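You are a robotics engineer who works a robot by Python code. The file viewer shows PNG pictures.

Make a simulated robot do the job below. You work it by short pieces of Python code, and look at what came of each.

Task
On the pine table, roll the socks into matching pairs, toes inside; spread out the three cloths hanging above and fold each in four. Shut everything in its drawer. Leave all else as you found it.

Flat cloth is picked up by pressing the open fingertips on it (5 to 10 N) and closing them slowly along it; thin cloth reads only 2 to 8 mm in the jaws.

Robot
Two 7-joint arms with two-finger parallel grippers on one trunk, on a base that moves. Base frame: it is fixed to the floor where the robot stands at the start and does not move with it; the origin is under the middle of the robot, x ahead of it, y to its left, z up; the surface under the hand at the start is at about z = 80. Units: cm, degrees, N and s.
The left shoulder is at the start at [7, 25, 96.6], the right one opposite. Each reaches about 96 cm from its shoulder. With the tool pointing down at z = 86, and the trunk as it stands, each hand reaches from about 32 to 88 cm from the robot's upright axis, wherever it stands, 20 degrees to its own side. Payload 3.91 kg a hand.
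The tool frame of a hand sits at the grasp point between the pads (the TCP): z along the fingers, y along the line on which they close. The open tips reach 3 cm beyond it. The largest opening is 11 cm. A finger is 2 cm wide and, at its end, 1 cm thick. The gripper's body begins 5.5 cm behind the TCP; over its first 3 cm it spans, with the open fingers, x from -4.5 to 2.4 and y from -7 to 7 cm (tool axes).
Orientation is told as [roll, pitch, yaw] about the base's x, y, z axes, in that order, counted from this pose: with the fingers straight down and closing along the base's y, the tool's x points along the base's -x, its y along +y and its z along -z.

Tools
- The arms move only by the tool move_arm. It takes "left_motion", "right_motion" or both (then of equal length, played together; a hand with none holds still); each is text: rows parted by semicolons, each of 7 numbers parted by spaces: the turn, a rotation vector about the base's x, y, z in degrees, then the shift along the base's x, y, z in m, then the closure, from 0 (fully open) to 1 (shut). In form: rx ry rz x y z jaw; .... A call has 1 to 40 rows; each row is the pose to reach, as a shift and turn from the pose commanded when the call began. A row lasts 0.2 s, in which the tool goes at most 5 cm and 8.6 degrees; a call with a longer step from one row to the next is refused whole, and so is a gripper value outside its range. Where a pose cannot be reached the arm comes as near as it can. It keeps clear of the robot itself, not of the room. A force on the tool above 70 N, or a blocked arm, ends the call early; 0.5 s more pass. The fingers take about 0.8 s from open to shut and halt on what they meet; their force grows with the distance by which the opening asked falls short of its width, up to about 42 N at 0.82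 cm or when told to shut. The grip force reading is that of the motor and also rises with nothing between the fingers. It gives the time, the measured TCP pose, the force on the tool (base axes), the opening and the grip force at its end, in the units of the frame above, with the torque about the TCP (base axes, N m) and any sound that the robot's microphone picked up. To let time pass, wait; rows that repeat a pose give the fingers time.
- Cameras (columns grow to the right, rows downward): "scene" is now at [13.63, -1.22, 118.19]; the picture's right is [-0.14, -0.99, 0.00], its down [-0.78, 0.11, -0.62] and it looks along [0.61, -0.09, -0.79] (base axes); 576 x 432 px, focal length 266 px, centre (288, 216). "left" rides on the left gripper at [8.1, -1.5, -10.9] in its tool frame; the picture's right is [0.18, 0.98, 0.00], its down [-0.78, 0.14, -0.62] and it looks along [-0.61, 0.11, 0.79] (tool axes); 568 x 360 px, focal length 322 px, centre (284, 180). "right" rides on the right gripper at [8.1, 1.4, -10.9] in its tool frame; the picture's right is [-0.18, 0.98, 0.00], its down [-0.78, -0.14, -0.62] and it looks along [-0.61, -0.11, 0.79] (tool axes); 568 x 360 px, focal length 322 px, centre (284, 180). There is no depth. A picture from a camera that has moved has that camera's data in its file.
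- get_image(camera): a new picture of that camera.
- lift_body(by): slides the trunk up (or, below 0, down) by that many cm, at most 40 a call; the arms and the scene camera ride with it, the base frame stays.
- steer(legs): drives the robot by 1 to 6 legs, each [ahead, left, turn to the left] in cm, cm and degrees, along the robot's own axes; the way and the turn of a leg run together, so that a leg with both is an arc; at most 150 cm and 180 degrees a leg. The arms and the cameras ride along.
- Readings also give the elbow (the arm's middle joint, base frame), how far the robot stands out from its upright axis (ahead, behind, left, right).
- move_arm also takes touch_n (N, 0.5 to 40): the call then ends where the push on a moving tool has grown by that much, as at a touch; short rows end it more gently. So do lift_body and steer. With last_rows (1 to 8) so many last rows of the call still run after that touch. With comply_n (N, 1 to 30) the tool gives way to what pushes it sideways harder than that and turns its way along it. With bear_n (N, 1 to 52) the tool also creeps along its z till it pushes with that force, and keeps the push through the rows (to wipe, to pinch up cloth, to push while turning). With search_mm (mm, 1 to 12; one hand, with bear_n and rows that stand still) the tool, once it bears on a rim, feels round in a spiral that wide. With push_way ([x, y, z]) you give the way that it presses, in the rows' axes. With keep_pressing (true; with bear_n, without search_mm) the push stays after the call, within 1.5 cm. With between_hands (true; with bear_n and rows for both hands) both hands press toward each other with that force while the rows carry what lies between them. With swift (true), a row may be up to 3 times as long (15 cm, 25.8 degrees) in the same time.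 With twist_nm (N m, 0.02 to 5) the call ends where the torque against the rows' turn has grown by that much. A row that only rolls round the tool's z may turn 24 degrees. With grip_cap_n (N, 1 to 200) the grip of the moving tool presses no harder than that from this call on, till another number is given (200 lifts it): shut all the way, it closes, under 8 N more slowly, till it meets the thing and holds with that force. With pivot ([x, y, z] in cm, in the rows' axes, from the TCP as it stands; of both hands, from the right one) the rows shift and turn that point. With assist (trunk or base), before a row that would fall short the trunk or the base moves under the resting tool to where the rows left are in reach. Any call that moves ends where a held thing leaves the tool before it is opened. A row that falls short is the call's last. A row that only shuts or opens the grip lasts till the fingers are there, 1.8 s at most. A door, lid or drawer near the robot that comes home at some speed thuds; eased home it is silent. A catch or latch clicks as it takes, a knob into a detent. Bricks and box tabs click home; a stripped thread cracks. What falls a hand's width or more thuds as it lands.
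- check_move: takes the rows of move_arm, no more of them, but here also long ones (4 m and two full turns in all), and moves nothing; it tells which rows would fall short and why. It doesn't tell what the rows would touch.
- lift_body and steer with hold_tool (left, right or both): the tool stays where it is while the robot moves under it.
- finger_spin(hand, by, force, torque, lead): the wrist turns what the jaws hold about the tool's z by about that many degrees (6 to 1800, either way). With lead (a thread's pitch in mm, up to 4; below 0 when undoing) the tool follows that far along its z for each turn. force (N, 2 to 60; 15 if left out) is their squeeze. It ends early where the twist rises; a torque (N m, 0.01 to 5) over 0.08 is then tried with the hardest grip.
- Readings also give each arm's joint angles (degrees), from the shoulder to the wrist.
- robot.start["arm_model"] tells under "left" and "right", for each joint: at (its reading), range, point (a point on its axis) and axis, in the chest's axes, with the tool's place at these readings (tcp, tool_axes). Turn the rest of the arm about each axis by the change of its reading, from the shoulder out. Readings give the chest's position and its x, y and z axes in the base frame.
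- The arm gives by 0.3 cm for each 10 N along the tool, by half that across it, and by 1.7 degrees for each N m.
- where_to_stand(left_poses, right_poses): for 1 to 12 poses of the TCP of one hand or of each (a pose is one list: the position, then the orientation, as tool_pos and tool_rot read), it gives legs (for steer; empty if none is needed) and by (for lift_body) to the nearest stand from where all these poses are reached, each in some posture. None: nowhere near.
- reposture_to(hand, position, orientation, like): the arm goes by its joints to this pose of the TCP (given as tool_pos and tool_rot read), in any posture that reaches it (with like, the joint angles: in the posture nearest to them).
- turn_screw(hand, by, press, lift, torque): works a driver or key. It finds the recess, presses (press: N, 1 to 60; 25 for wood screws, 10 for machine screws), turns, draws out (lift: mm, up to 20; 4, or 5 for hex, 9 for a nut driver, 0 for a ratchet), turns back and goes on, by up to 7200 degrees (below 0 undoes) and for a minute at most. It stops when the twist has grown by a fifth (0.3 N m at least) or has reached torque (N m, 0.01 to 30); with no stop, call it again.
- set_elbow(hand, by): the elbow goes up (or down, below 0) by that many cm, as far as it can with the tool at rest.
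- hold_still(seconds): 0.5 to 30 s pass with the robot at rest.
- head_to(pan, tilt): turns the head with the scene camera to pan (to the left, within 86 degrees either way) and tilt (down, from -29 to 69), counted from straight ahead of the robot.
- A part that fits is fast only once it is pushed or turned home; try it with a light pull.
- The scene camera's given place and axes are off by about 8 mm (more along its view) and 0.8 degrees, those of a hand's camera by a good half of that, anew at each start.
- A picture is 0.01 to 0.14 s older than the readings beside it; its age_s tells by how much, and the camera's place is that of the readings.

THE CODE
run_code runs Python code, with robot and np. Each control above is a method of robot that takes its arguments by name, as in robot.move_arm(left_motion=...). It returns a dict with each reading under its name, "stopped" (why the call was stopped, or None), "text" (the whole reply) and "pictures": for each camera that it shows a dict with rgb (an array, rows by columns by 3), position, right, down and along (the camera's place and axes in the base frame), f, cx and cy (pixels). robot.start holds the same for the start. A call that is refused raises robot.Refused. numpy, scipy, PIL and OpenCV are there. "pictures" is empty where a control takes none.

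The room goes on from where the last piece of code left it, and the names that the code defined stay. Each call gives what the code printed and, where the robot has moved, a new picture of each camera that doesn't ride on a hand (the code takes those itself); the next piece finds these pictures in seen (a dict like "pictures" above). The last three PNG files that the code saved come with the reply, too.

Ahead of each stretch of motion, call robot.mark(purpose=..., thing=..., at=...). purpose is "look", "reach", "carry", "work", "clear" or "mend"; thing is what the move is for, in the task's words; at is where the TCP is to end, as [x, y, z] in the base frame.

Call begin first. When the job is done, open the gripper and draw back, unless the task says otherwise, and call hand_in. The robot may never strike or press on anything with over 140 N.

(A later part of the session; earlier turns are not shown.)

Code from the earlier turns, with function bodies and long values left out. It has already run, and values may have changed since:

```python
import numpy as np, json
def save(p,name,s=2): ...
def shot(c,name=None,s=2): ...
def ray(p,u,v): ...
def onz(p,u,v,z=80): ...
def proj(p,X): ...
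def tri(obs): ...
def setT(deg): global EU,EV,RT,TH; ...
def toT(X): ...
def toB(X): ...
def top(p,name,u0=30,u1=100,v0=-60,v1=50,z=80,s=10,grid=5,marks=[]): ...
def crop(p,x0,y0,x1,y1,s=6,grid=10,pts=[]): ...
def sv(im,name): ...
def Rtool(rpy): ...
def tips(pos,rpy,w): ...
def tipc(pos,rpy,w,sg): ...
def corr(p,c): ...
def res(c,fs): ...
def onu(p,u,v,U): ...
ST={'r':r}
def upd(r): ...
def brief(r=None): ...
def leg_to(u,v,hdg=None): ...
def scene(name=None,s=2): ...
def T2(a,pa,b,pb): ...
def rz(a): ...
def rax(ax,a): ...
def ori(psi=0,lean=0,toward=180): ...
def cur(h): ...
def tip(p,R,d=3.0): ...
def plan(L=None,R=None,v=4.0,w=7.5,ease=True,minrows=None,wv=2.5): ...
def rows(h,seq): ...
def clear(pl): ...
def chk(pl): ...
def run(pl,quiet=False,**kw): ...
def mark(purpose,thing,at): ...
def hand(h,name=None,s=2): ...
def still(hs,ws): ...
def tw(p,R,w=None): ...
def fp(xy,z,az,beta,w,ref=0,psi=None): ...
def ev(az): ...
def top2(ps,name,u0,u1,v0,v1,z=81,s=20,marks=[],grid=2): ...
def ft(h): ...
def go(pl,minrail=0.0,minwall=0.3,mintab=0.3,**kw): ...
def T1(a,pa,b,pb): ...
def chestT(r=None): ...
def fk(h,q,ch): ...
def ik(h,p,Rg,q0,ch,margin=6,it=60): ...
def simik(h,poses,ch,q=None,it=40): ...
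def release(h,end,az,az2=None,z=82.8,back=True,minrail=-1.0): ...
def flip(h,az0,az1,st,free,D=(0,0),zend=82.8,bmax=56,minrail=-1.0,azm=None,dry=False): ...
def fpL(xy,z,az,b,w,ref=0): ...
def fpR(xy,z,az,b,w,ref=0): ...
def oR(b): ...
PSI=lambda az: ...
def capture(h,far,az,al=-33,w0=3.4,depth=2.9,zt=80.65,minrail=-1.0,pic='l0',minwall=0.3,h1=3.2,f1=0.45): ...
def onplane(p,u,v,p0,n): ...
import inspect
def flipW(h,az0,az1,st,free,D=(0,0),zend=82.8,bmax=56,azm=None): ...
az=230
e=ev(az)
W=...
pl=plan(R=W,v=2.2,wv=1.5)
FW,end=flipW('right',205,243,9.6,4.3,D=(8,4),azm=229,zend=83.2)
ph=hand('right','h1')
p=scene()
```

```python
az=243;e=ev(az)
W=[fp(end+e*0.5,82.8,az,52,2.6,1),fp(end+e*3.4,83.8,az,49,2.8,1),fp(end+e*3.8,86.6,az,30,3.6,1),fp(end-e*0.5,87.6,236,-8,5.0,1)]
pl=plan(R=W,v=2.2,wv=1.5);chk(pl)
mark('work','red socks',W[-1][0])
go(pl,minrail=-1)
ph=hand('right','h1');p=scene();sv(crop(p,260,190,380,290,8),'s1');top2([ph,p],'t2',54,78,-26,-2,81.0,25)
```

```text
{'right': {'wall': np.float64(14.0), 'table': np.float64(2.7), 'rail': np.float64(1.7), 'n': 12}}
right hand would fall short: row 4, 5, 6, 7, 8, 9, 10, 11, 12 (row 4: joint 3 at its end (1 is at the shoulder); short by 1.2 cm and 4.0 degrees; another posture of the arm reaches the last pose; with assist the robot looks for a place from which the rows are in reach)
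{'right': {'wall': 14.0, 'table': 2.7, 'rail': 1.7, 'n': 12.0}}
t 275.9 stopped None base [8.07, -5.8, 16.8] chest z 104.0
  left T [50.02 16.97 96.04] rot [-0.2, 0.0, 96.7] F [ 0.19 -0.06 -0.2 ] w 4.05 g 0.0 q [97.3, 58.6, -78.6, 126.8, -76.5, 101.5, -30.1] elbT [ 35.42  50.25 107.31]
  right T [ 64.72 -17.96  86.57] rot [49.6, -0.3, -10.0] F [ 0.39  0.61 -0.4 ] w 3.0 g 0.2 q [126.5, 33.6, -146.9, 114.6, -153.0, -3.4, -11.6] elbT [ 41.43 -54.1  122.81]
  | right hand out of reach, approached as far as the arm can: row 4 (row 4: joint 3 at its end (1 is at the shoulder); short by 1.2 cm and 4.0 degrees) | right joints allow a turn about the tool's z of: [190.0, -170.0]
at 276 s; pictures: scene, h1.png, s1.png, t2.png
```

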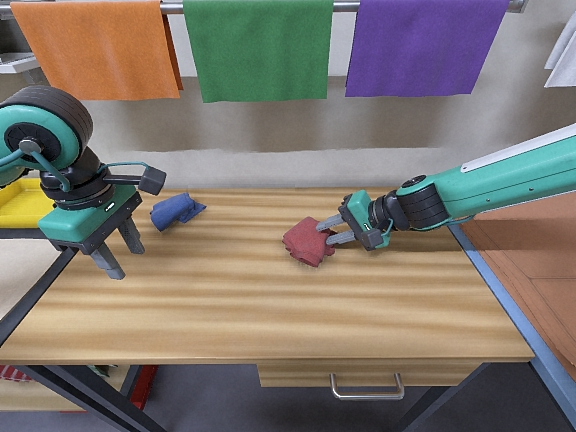

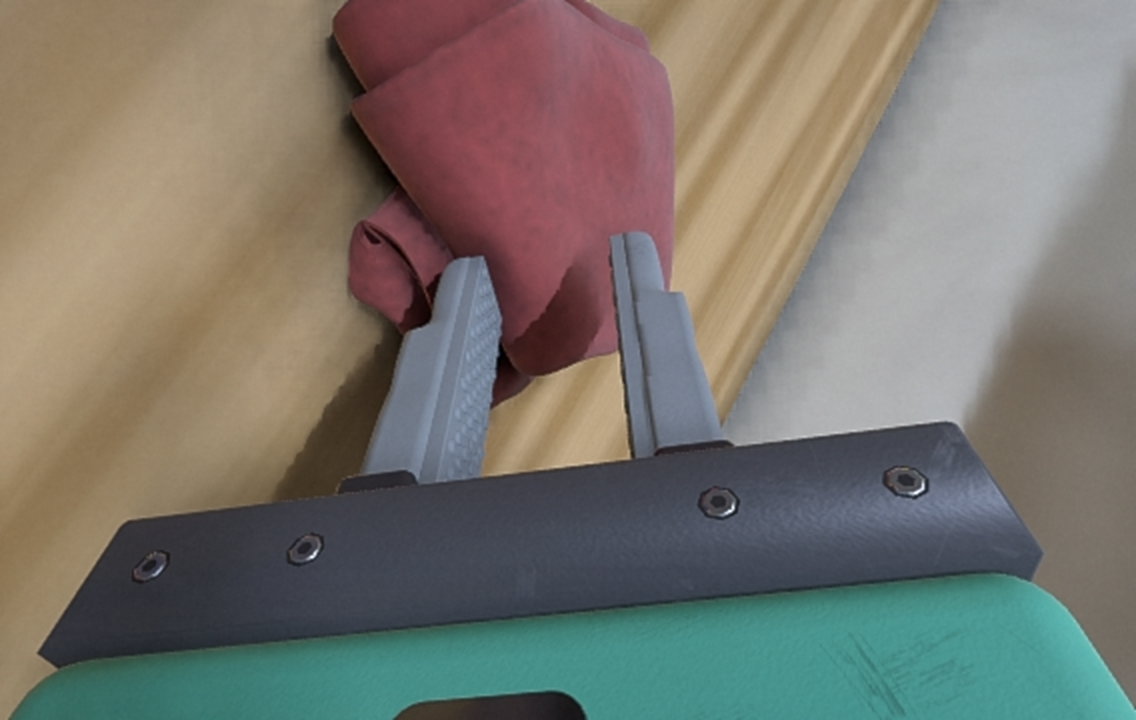

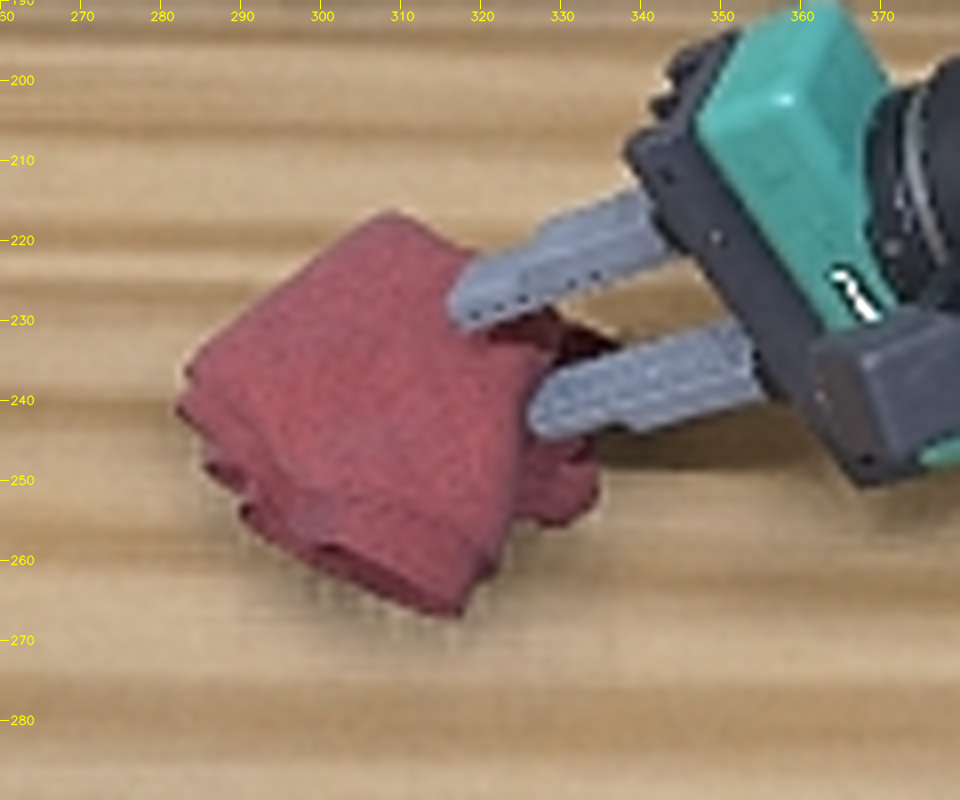

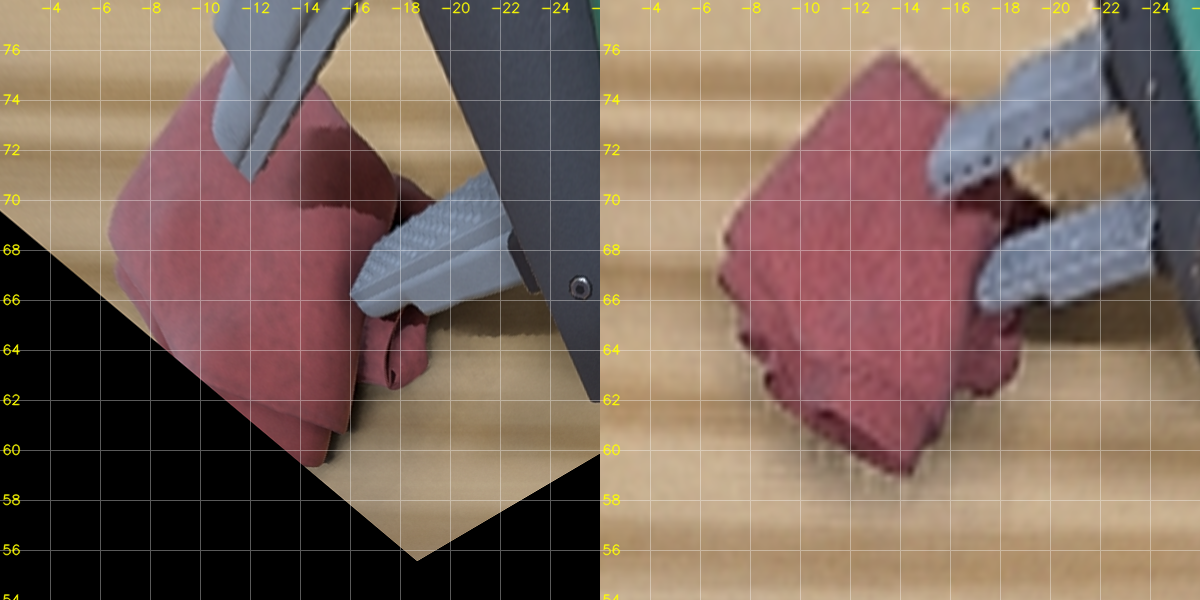

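```python
print([ (j['range']) for j in robot.start['arm_model']['right']['joints']] if 'joints' in robot.start['arm_model']['right'] else robot.start['arm_model']['right'])
p0,Rr=cur('right');print(p0,ft('right'))
def tryp(W,h='right',**k):
    pl=plan(**{('R' if h=='right' else 'L'):W},**k);print(robot.check_move(**{h+'_motion':rows(h,pl[h][:40])})['text'],len(pl[h]));return pl
o=ft('right')[:2]
for a1,b1 in [(225,48),(215,45),(230,55),(243,55),(260,45)]:
    R1=ori(-27,b1,a1);R2=ori(-27,25,a1);R3=ori(-27,0,a1)
    tryp([(np.r_[o,86]-3*R1[:,2],R1,5),(np.r_[o+[0.5,1],87]-3*R2[:,2],R2,8),(np.r_[68,-14,87]-3*R3[:,2],R3,10.5)],v=2.5)
```

```text
{'at': [90.89, 50.03, -81.83, 100.28, -87.67, 98.61, -129.68], 'range': [[-66.0, 170.0], [-23.0, 147.0], [-147.0, 147.0], [2.0, 144.0], [-164.0, 164.0], [-115.0, 115.0], [-172.0, 172.0]], 'point': [[6.58, -17.4, 0.07], [6.58, -24.96, 0.07], [14.29, -34.15, 0.23], [33.78, -54.34, 0.91], [42.76, -46.59, 2.79], [58.58, -27.41, 6.62], [58.59, -27.4, 1.12]], 'axis': [[0.0, -1.0, 0.0005], [0.0198, -0.0005, -0.9998], [0.6423, -0.7664, 0.0131], [-0.1286, -0.0909, 0.9875], [0.6289, 0.7625, 0.1521], [-0.7714, 0.6363, -0.0007], [0.002, 0.0014, -1.0]], 'slides': [False, False, False, False, False, False, False], 'tcp': [58.62, -27.38, -12.38], 'tool_axes': [[-1.0, -0.0027, -0.002], [-0.0027, 1.0, 0.0014], [0.002, 0.0014, -1.0]]}
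[ 64.72 -17.96  86.57] [ 65.76 -15.92  84.63]
every row is in reach 10
every row is in reach 11
every row is in reach 11
right hand would fall short: row 3, 4, 5, 6, 7, 8, 9, 10 (row 3: joint 3, 5 at its end (1 is at the shoulder); short by 0.7 cm and 7.0 degrees; another posture of the arm reaches the last pose; with assist the robot looks for a place from which the rows are in reach) 10
right hand would fall short: row 1, 2, 3, 4, 5, 6, 7, 8, 9 (row 1: joint 3, 5 at its end (1 is at the shoulder); short by 0.4 cm and 3.0 degrees; another posture of the arm reaches the last pose; with assist the robot looks for a place from which the rows are in reach) 9
at 276 s; pictures: scene
```

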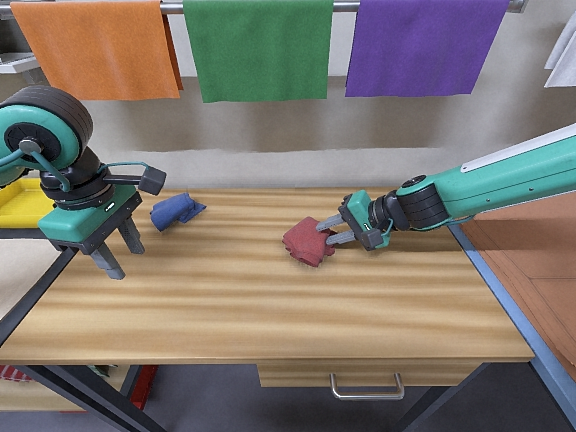

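```python
def go(pl,minrail=0.0,minwall=0.3,mintab=0.3,check=True,**kw):
    c=clear(pl);print({h:{k:float(x) for k,x in d.items()} for h,d in c.items()})
    for d in c.values(): assert d['rail']>=minrail and d['wall']>=minwall and d['table']>=mintab,c
    if check:
        t=robot.check_move(**{h+'_motion':rows(h,s[:40]) for h,s in pl.items()})['text']
        assert t.startswith('every row'),t
    return run(pl,**kw)
R1=ori(-27,47,222);R2=ori(-27,25,222);R3=ori(-25,0,222)
pl=plan(R=[(np.r_[o,86.3]-3*R1[:,2],R1,4),(np.r_[o+[0.5,1],87.3]-3*R2[:,2],R2,7),(np.r_[67.5,-13.8,87.3]-3*R3[:,2],R3,10.5)],v=2.5)
mark('reach','red sock roll',pl['right'][-1][0])
go(pl,minrail=-1)
ph=hand('right','h1');p=scene();sv(crop(p,260,190,380,290,8),'s1');top2([ph,p],'t2',54,78,-26,-2,81.5,25)
```

```text
{'right': {'wall': 16.0, 'table': 5.3, 'rail': 3.8, 'n': 10.0}}
t 279.6 stopped None base [8.07, -5.8, 16.8] chest z 104.03
  left T [50.04 17.01 96.04] rot [-0.2, 0.1, 96.7] F [0.24 0.45 0.  ] w 4.05 g 0.1 q [97.3, 58.6, -78.6, 126.9, -76.5, 101.5, -30.1] elbT [ 35.33  50.28 107.31]
  right T [ 67.52 -13.86  90.3 ] rot [0.2, -0.1, -8.4] F [ 0.07 -0.12  0.1 ] w 10.5 g 0.1 q [121.0, 15.7, -126.2, 89.8, -57.5, 66.6, -97.3] elbT [ 47.09 -42.11 123.12]
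  | right joints allow a turn about the tool's z of: [280.0, -80.0]
at 280 s; pictures: scene, h1.png, s1.png, t2.png
```

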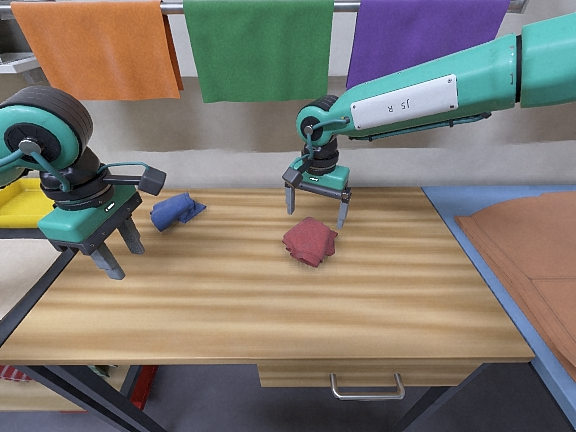

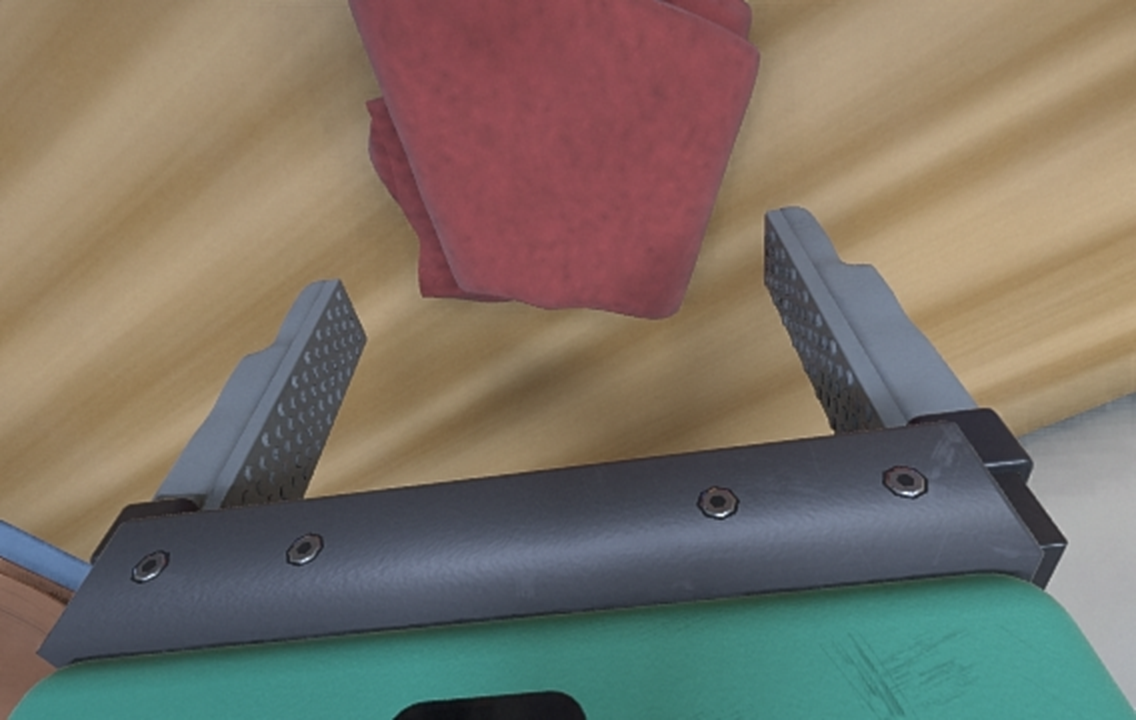

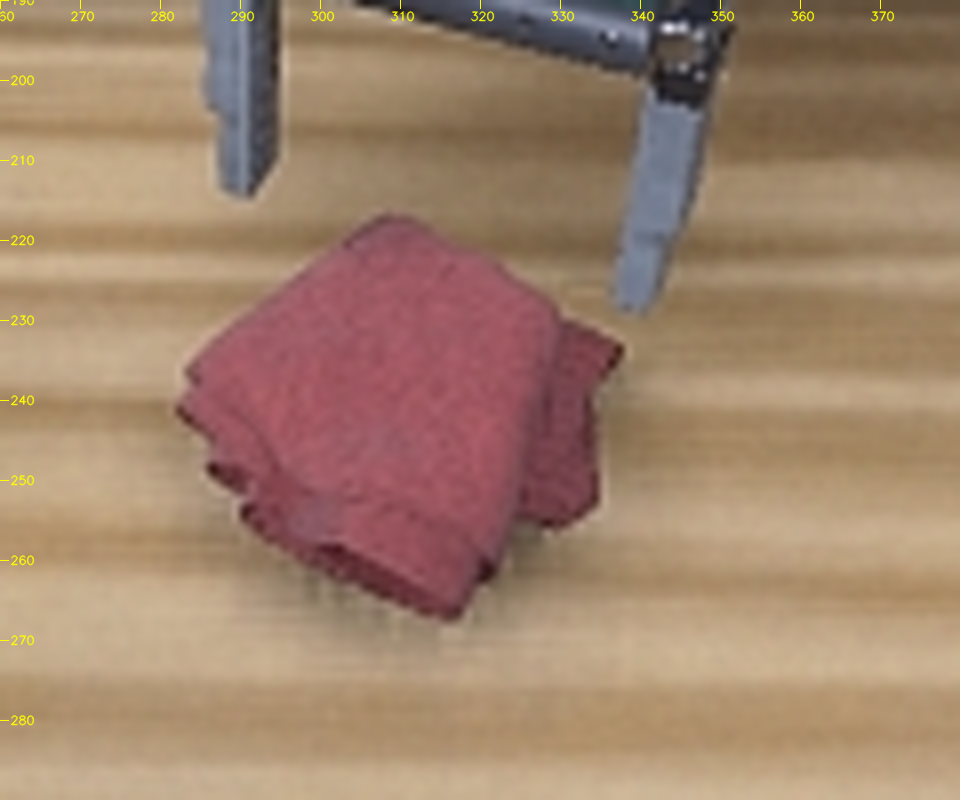

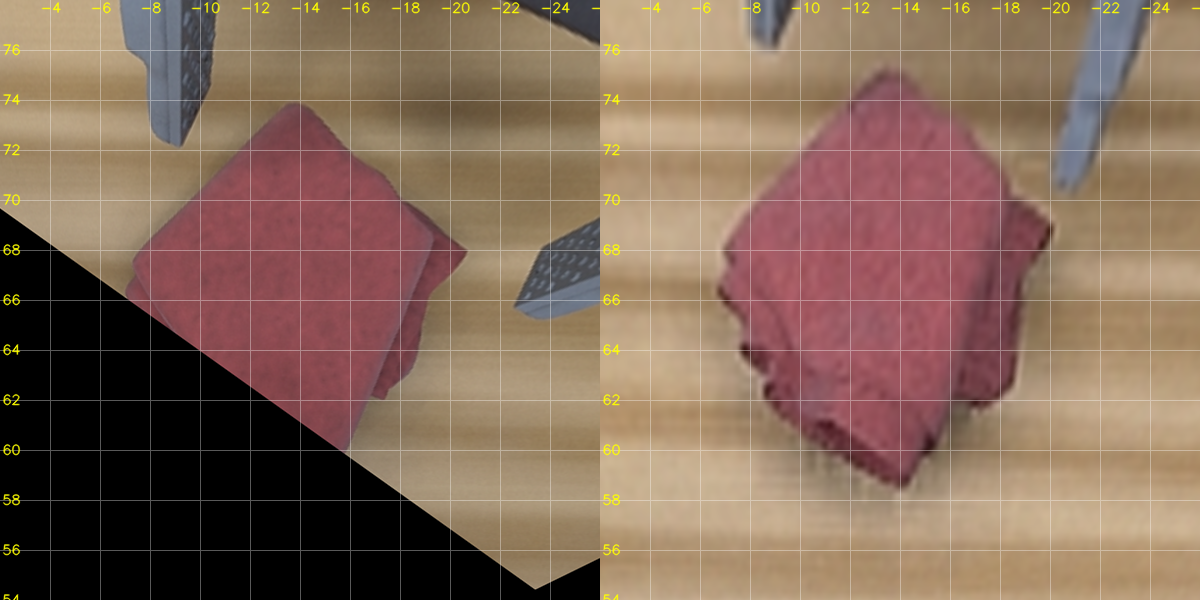

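```python
R3=ori(-26,0,0)
c=np.array([67.2,-13.6])
def vp(xy,z,R,w): return (np.r_[xy[0],xy[1],z]-3*R[:,2],R,w)
mark('reach','red sock roll',vp(c,80.8,R3,11)[0])
go(plan(R=[vp(c,83.5,R3,11),vp(c,80.85,R3,11)],v=2.5),minrail=-1)
ph0=hand('right','h0')
pl={'right':[vp(c+ev(65)*0.02*i,80.85,R3,w) for i,w in enumerate((10,9,8,7,6,5,4.2,3.5,3.5))]}
r=run(pl,bear_n=3);print(ft('right'))
ph=hand('right','h1');p=scene();sv(crop(p,260,190,380,290,8),'s1')
```

```text
{'right': {'wall': 16.1, 'table': 9.3, 'rail': 4.2, 'n': 4.0}}
t 280.9 stopped None base [8.07, -5.8, 16.8] chest z 103.98
  left T [50.02 17.02 96.05] rot [-0.2, 0.1, 96.7] F [-0.07  0.12 -0.2 ] w 4.05 g 0.0 q [97.3, 58.6, -78.5, 126.8, -76.4, 101.6, -30.0] elbT [ 35.33  50.28 107.31]
  right T [ 67.19 -13.55  83.86] rot [0.0, 0.1, -9.3] F [0.56 0.46 0.6 ] w 11.0 g 0.0 q [114.4, 15.5, -126.2, 90.5, -63.8, 63.0, -93.0] elbT [ 49.1  -41.99 119.02]
  | right joints allow a turn about the tool's z of: [280.0, -80.0]
t 293.4 stopped None base [8.07, -5.8, 16.8] chest z 103.97
  left T [50.04 17.01 96.04] rot [-0.2, 0.1, 96.7] F [ 0.03  0.1  -0.1 ] w 4.05 g 0.0 q [97.3, 58.6, -78.5, 126.8, -76.4, 101.6, -30.1] elbT [ 35.43  50.22 107.22]
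  right T [ 67.26 -13.46  83.62] rot [0.0, 0.2, -9.4] F [ 0.45 -0.24  2.6 ] w 3.48 g 1.7 q [114.0, 15.5, -125.9, 90.3, -64.1, 63.1, -92.9] elbT [ 49.19 -42.01 118.78]
  | right joints allow a turn about the tool's z of: [280.0, -80.0]
[ 67.25 -13.45  80.62]
at 294 s; pictures: scene, h0.png, h1.png, s1.png
```

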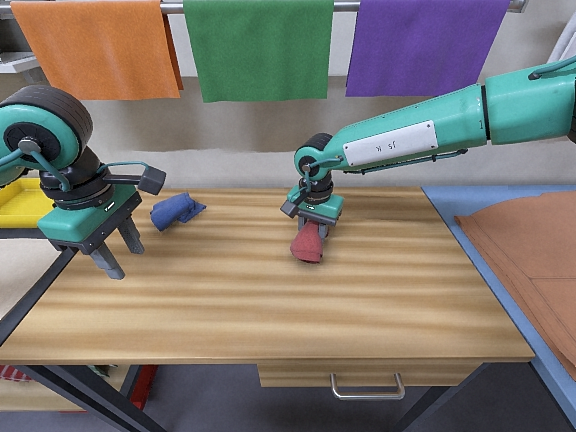

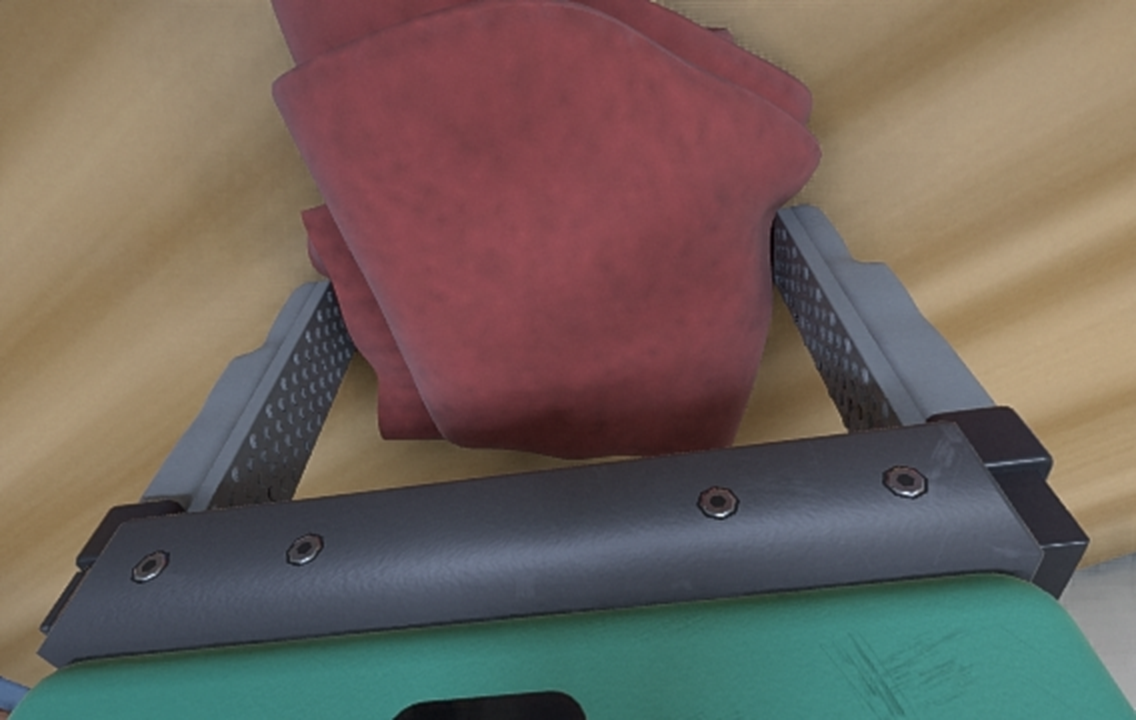

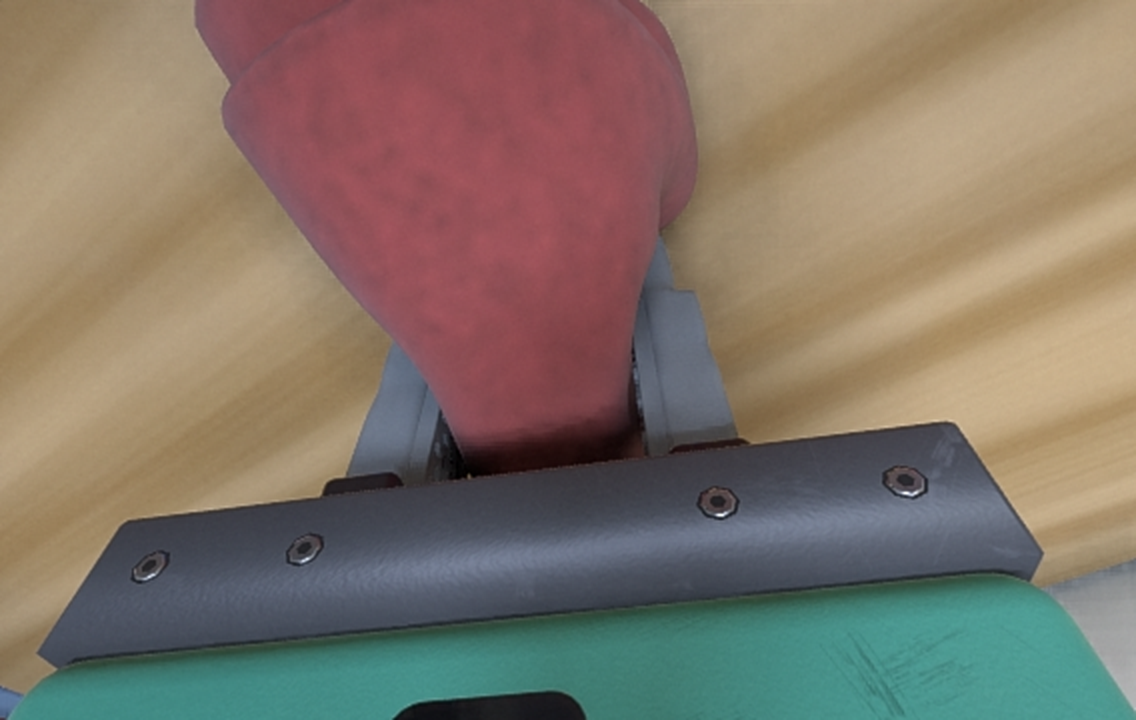

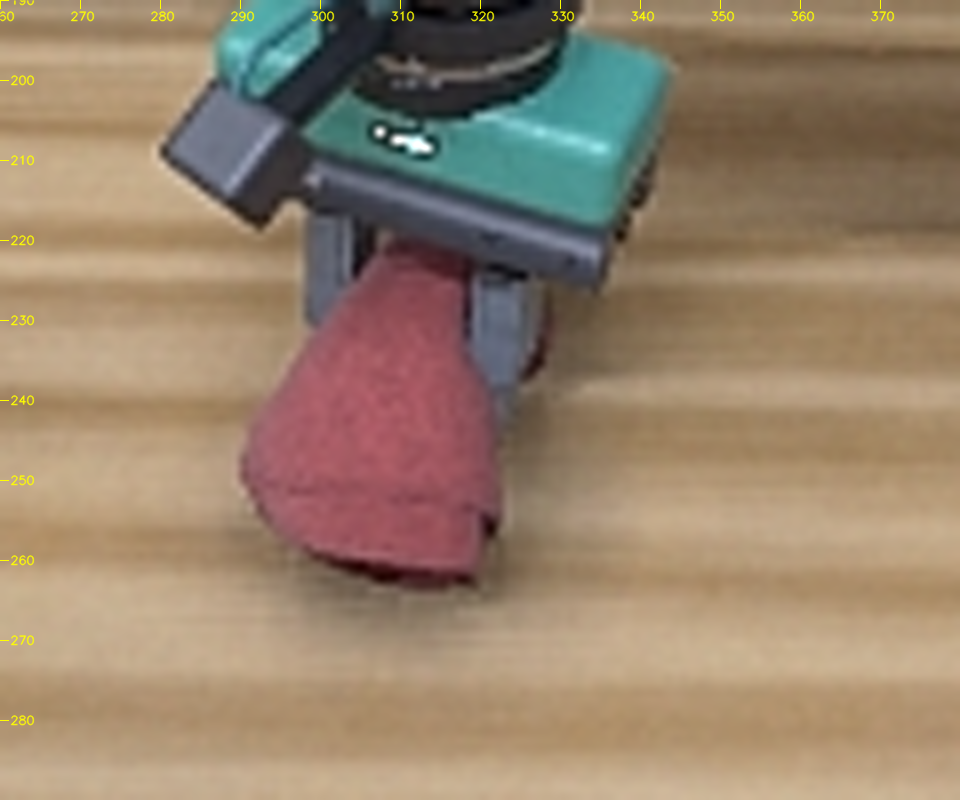

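```python
W=[fp(c+[0.3,0],82.0,244,0,2.9),fp((75,-14),82.8,214,8,2.9),fp((81.6,-14),82.0,187,14,2.9),fp((81.9,-14),81.3,185,15,2.9)]
pl=plan(R=W,v=3,minrows=[2,0.3,0.3,1]);chk(pl)
mark('carry','red sock roll',W[-1][0])
go(pl,minrail=-0.5)
ph=hand('right','h1');p=scene();sv(crop(p,250,140,390,270,7),'s1')
```

```text
{'right': {'wall': np.float64(3.6), 'table': np.float64(7.7), 'rail': np.float64(0.9), 'n': 12}}
every row is in reach
{'right': {'wall': 3.6, 'table': 7.7, 'rail': 0.9, 'n': 12.0}}
t 296.3 stopped None base [8.07, -5.8, 16.8] chest z 103.97
  left T [50.04 17.01 96.05] rot [-0.2, 0.1, 96.7] F [ 0.06  0.19 -0.4 ] w 4.05 g 0.0 q [97.4, 58.6, -78.5, 126.9, -76.4, 101.6, -30.0] elbT [ 35.33  50.27 107.29]
  right T [ 81.06 -14.09  84.05] rot [15.0, -0.2, -68.1] F [0.44 0.08 1.2 ] w 2.83 g 2.2 q [109.3, 10.6, -127.3, 70.4, -70.8, 56.7, -42.5] elbT [ 50.83 -38.64 115.91]
  | right joints allow a turn about the tool's z of: [220.0, -130.0]
at 296 s; pictures: scene, h1.png, s1.png
```

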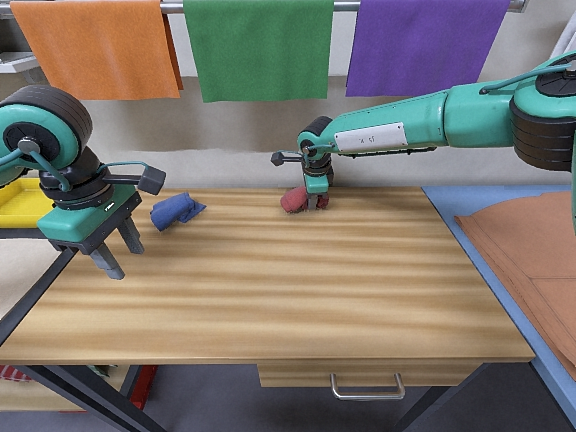

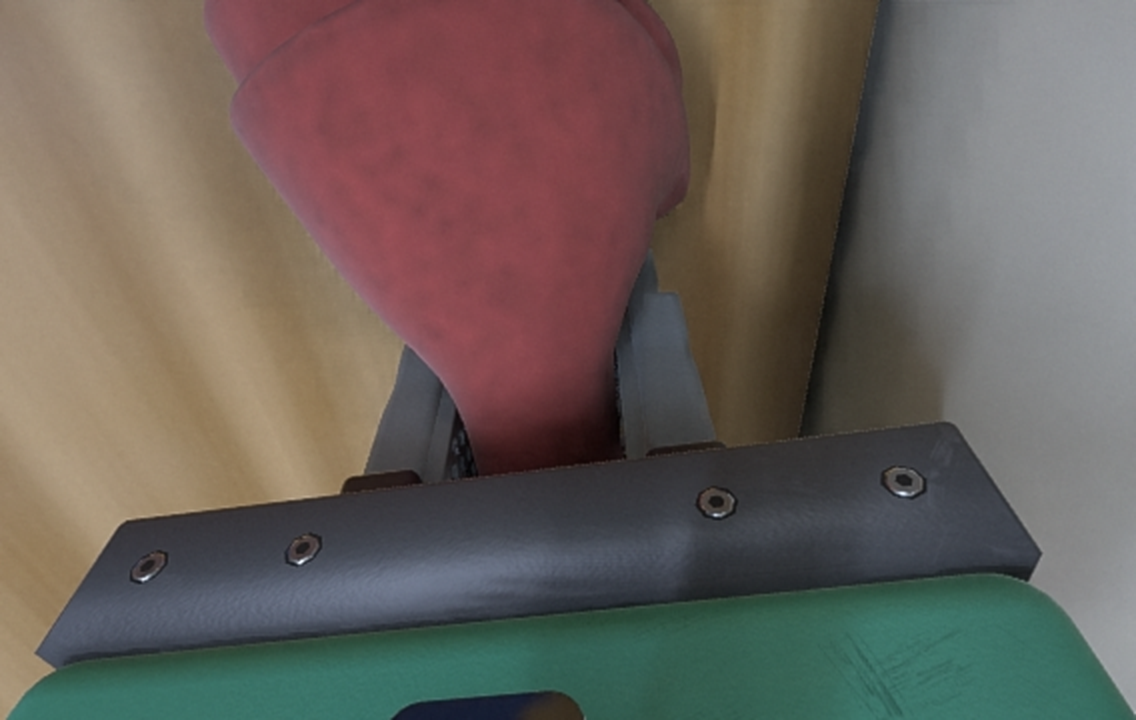

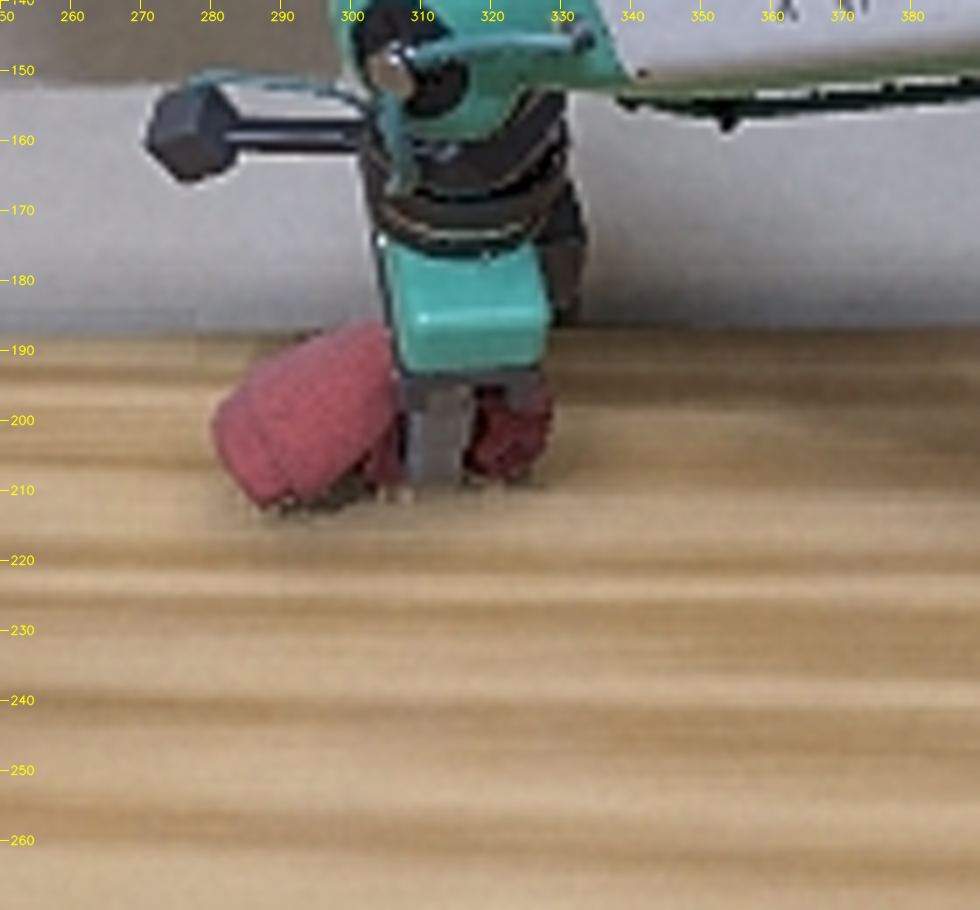

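```python
print(ST['r']['text'][:1500]); print(ST['r'].keys())
def hem(h,th,sp,cam='in'):
    """tool pitched th above horizontal (pointing along +u), splayed sp about the closing axis toward the middle"""
    s=1 if h=='left' else -1
    t=np.radians(th);d=np.array([np.cos(t),0,np.sin(t)]);inw=np.array([0,-s,0.])
    a=np.radians(sp);z=d*np.cos(a)+inw*np.sin(a);x=inw*np.cos(a)-d*np.sin(a)
    if cam=='out': x=-x
    return np.c_[x,np.cross(z,x),z]
def tp(p,R,w): return (np.array(p,float)-3*R[:,2],R,w)
def seqH(h,vc,sp,cam,half=10.5):
    s=1 if h=='left' else -1;v=vc+s*half
    S=[(68,98,-20),(74,104,30),(77.3,108,55),(77.3,112.5,55),(68,113,35),(53,115,-5),(60,114,-35),(66,112,-45),(58,97,-45),(43.5,82,-45),(44,88,-60),(72,84,-85),(72,81,-90),(58,94,-70),(44,82,-50)]
    return [tp((u,v,z),hem(h,th,sp if th>-80 else 12,cam),1) for u,z,th in S]
def shifted(W,d): return [(p+np.array(d),R,w) for p,R,w in W]
def cm(**k): return robot.check_move(**{h+'_motion':rows(h,W) for h,W in k.items()})['text']
for du in (0,6,12):
  for dz in (0,-8):
    for sp in (20,40):
        print(du,dz,sp,cm(left=shifted(seqH('left',-7.9,sp,'in'),(du,0,dz)))[:230])
```

```text
t: 296.3
left_tool_pos: [43.04, 30.67, 96.05]
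left_tool_rot: [-0.2, 0.1, 96.7]
left_contact_force: [0.0, 0.2, -0.4]
left_moment: [-0.03, -0.01, -0.01]
left_width: 4.05
left_grip_force: 0.0
left_joint angles: [97.4, 58.6, -78.5, 126.9, -76.4, 101.6, -30.0]
left_elbow: [19.4, 58.3, 107.29]
right_tool_pos: [81.69, 9.8, 84.05]
right_tool_rot: [15.0, -0.2, -68.1]
right_contact_force: [0.4, 0.2, 1.2]
right_moment: [-0.03, 0.08, 0.01]
right_width: 2.83
right_grip_force: 2.2
right_joint angles: [109.3, 10.6, -127.3, 70.4, -70.8, 56.7, -42.5]
right_elbow: [59.79, -22.4, 115.91]
right joints allow a turn about the tool's z of: [220.0, -130.0]
trunk travel left (down, up): [-47.5, 46.5]
robot x, y, heading: [8.07, -5.8, 16.8]
stands out: [79.0, 29.0, 65.0, 40.0]
chest position: [8.49, -5.57, 103.97]
chest axes: [[0.9578, 0.2873, -0.004], [-0.2873, 0.9578, -0.001], [0.0036, 0.0021, 1.0]]
head pan, tilt: [0.0, 39.9]
dict_keys(['stopped', 'text', 't', 'left_tool_pos', 'left_tool_rot', 'left_contact_force', 'left_moment', 'left_width', 'left_grip_force', 'left_joint angles', 'left_elbow', 'right_tool_pos', 'right_tool_rot', 'right_contact_force', 'right_moment', 'right_width', 'right_grip_force', 'right_joint angles', 'right_elbow', "right joints allow a turn about the tool's z of", 'trunk travel left (down, up)', 'robot x, y, heading', 'stands out', 'chest position', 'chest axes', 'head pan, tilt', 'pictures'])
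0 0 20 left hand would fall short: row 2, 3, 4, 5, 6, 7, 10, 11, 15 (row 2: joint 5 at its end (1 is at the shoulder); short by 6.2 cm and 44.0 degrees; the last pose is in reach with the trunk moved by 15.0 cm; with assist the robot loo
0 0 40 left hand would fall short: row 6, 10, 11, 15 (row 6: joint 4 at its end (1 is at the shoulder); short by 3.1 cm and 8.0 degrees; the last pose is in reach with the trunk moved by 15.0 cm; with assist the robot looks for a place f
0 -8 20 left hand would fall short: row 1, 2, 3, 4, 5, 6, 7, 10, 11, 15 (row 1: joint 5 at its end (1 is at the shoulder); short by 0.9 cm and 3.0 degrees; the last pose is in reach with the trunk moved by 10.0 cm; with assist the robot l
0 -8 40 left hand would fall short: row 6, 7, 10, 11, 15 (row 6: joint 4 at its end (1 is at the shoulder); short by 4.9 cm and 12.0 degrees; the last pose is in reach with the trunk moved by 5.0 cm; with assist the robot looks for a plac
6 0 20 left hand would fall short: row 2, 3, 4, 5, 6, 10, 11, 15 (row 2: joint 5 at its end (1 is at the shoulder); short by 5.9 cm and 42.0 degrees; the last pose is in reach with the trunk moved by 10.0 cm; with assist the robot looks 
6 0 40 left hand would fall short: row 10, 11, 15 (row 10: joint 4 at its end (1 is at the shoulder); short by 3.2 cm and 0.0 degrees; the last pose is in reach with the trunk moved by 5.0 cm; with assist the robot looks for a place from
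6 -8 20 left hand would fall short: row 2, 3, 4, 5, 6, 7, 10, 11 (row 2: joint 5 at its end (1 is at the shoulder); short by 7.1 cm and 50.0 degrees; another posture of the arm reaches the last pose; with assist the robot looks for a plac
6 -8 40 every row is in reach
12 0 20 left hand would fall short: row 2, 3, 4, 6, 7, 8, 9, 10, 11, 12, 13, 14, 15 (row 2: joint 5 at its end (1 is at the shoulder); short by 5.8 cm and 41.0 degrees; another posture of the arm reaches the last pose; with assist the rob
12 0 40 every row is in reach
12 -8 20 left hand would fall short: row 2, 6, 7, 8, 9, 10, 11, 12, 13, 14, 15 (row 2: joint 5 at its end (1 is at the shoulder); short by 6.7 cm and 47.0 degrees; another posture of the arm reaches the last pose; with assist the robot loo
12 -8 40 every row is in reach
at 296 s; pictures: scene
```

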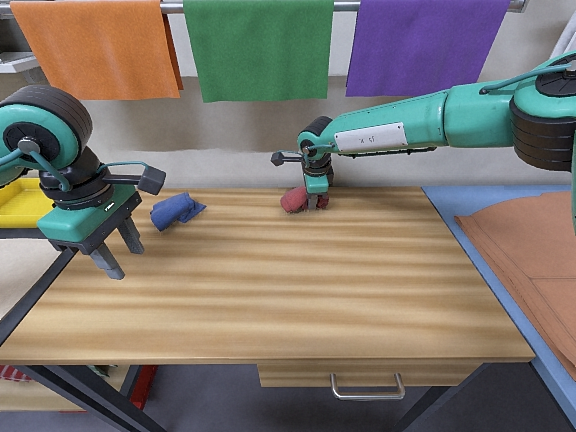

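```python
e=ev(185);o=ft('right')[:2].copy()
W=[fp(o+e*2.6,81.0,185,16,5.5,1),fp(o+e*4.4,81.1,185,19,8.6,1),fp(o+e*5.6,84.2,187,32,8.6,1),fp(o+e*12,90,200,42,5,0)]
pl=plan(R=W,v=2.5,wv=1.6);chk(pl)
mark('clear','red sock roll',W[-1][0])
go(pl,minrail=0)
p=scene('s0');sv(crop(p,130,160,370,250,5),'s1')
```

```text
{'right': {'wall': np.float64(3.8), 'table': np.float64(7.7), 'rail': np.float64(1.8), 'n': 11}}
every row is in reach
{'right': {'wall': 3.8, 'table': 7.7, 'rail': 1.8, 'n': 11.0}}
t 299.0 stopped None base [8.07, -5.8, 16.8] chest z 104.07
  left T [50.06 16.97 96.03] rot [-0.1, 0.0, 96.7] F [ 0.75  0.4  -0.4 ] w 4.05 g 0.1 q [97.2, 58.6, -78.6, 126.8, -76.6, 101.5, -30.1] elbT [ 35.43  50.25 107.31]
  right T [ 68.   -15.76  92.22] rot [42.0, 0.1, -53.3] F [ 0.51 -0.05  0.1 ] w 4.95 g 0.0 q [123.8, 29.3, -126.7, 115.6, -117.6, 44.6, -8.2] elbT [ 43.38 -51.01 122.92]
  | right joints allow a turn about the tool's z of: [240.0, -180.0]
at 299 s; pictures: scene, s0.png, s1.png
```

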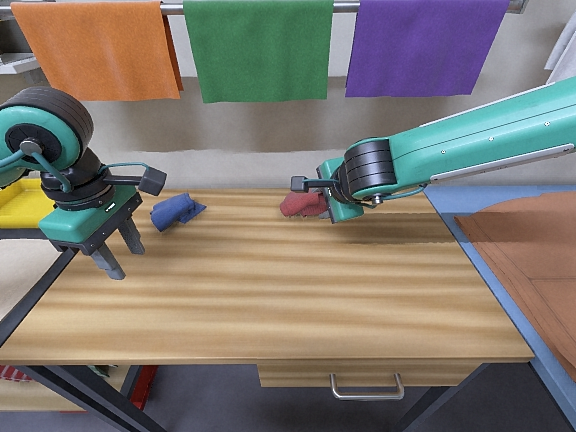

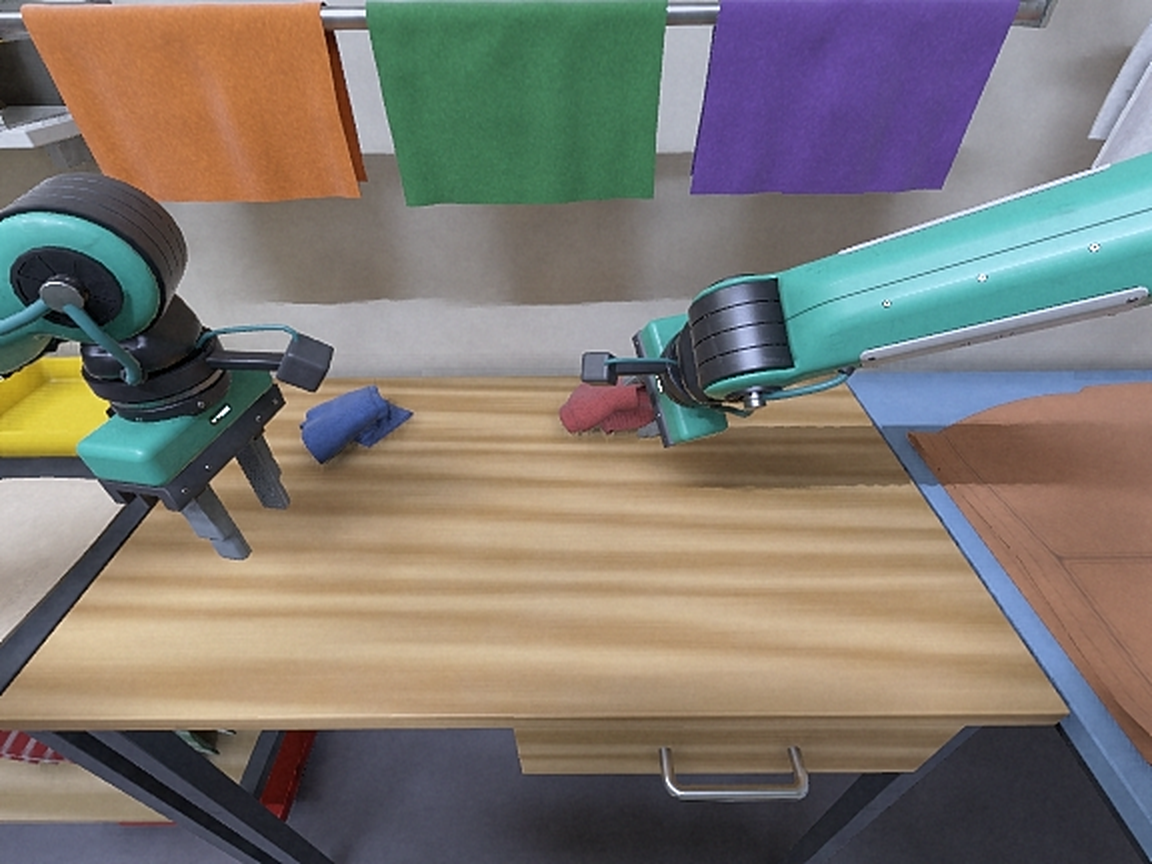

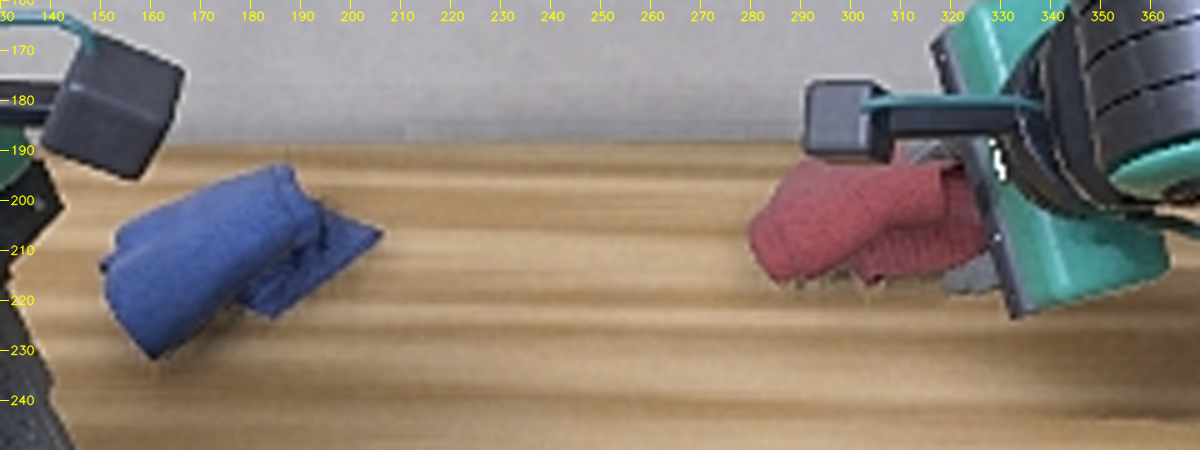

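```python
def HW(vc,S,half=10.5,d=(0,0,0)):
    o={}
    for h,k,s in(('left','L',1),('right','R',-1)):
        o[k]=[tp(np.array((q[0],vc+s*(half+(q[5] if len(q)>5 else 0)),q[1]))+d,hem(h,q[2],q[3]),q[4]) for q in S]
    return o
def cmpl(pl,step=1):
    sub={h:(s[step-1::step]+[s[-1]])[:40] for h,s in pl.items()}
    return robot.check_move(**{h+'_motion':rows(h,s) for h,s in sub.items()})['text'],len(next(iter(pl.values())))
for du,dz in [(9,0),(9,-6),(6,-8),(12,-6),(9,5)]:
  for sp in (35,42):
    S=[(64,98,-25,sp,4,2),(74,104,25,sp,3,1),(77.3,108,50,sp,3),(77.3,112.5,50,sp,3),(68,113,30,sp,0),(53,116,-15,sp,0),(62,114,-45,sp,0),(58,97,-48,30,0),(43.5,82,-50,25,0)]
    pl=plan(**HW(-3.8,S,d=np.array([du,-4,dz])),v=4.8,w=8.4)
    t,n=cmpl(pl,2);print(du,dz,sp,n,t[:330])
```

```text
9 0 35 49 every row is in reach
9 0 42 49 every row is in reach
9 -6 35 49 every row is in reach
9 -6 42 49 every row is in reach
6 -8 35 49 every row is in reach
6 -8 42 49 every row is in reach
12 -6 35 49 every row is in reach
12 -6 42 49 every row is in reach
9 5 35 49 left hand would fall short: row 25 (row 25: joint 4 at its end (1 is at the shoulder); short by 1.0 cm and 0.0 degrees; the last pose is in reach with the trunk moved by 5.0 cm; with assist the robot looks for a place from which the rows are in reach)
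right hand would fall short: row 25 (row 25: joint 4 at its end (1 is at the s
9 5 42 49 left hand would fall short: row 25 (row 25: joint 4 at its end (1 is at the shoulder); short by 1.0 cm and 0.0 degrees; the last pose is in reach with the trunk moved by 5.0 cm; with assist the robot looks for a place from which the rows are in reach)
right hand would fall short: row 25 (row 25: joint 4 at its end (1 is at the s
at 299 s; pictures: scene
```

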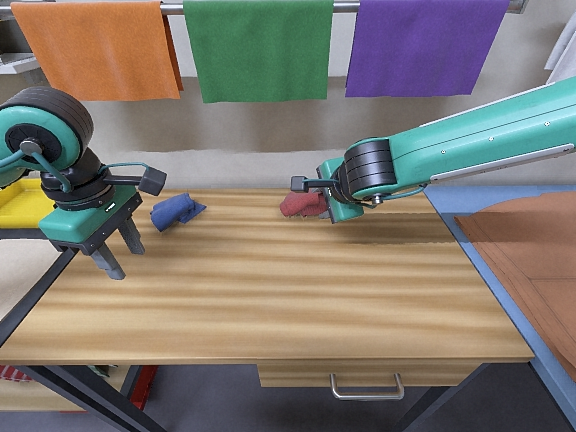

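```python
p_before=scene()
mark('reach','green cloth',(74,-3.8,104))
lg=leg_to(-2.9,-3.8,16.7);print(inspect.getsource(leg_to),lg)
```

```text
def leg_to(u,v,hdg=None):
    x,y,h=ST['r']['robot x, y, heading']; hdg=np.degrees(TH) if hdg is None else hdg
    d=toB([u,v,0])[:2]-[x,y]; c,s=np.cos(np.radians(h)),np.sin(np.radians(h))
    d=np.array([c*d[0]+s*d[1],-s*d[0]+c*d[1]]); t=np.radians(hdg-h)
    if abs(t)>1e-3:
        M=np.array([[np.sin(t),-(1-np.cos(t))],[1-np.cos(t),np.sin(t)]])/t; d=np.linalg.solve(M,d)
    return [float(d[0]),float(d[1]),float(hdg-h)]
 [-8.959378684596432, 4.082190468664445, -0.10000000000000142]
at 299 s; pictures: none, as the robot has not moved
```

```python
r=upd(robot.steer(legs=[[lg[0],lg[1],0]]));brief()
p=scene('s0')
for q in [(407,207),(653,198)]: print(np.round(toT(onu(p_before,q[0]/2,q[1]/2,77.0)),2) if False else '')
```

```text
t 300.7 stopped None base [-1.88, -4.2, 16.5] chest z 104.09
  left T [40.85 21.22 96.03] rot [-0.2, 0.0, 96.7] F [0.62 0.34 0.  ] w 4.05 g 0.1 q [97.2, 58.6, -78.6, 126.8, -76.6, 101.5, -30.1] elbT [ 26.16  54.46 107.29]
  right T [ 58.85 -11.58  92.21] rot [42.0, 0.1, -53.3] F [ 0.73 -0.01  0.  ] w 4.95 g 0.1 q [123.8, 29.4, -126.7, 115.5, -117.4, 44.6, -8.3] elbT [ 34.17 -46.9  122.92]


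at 301 s; pictures: scene, s0.png
```

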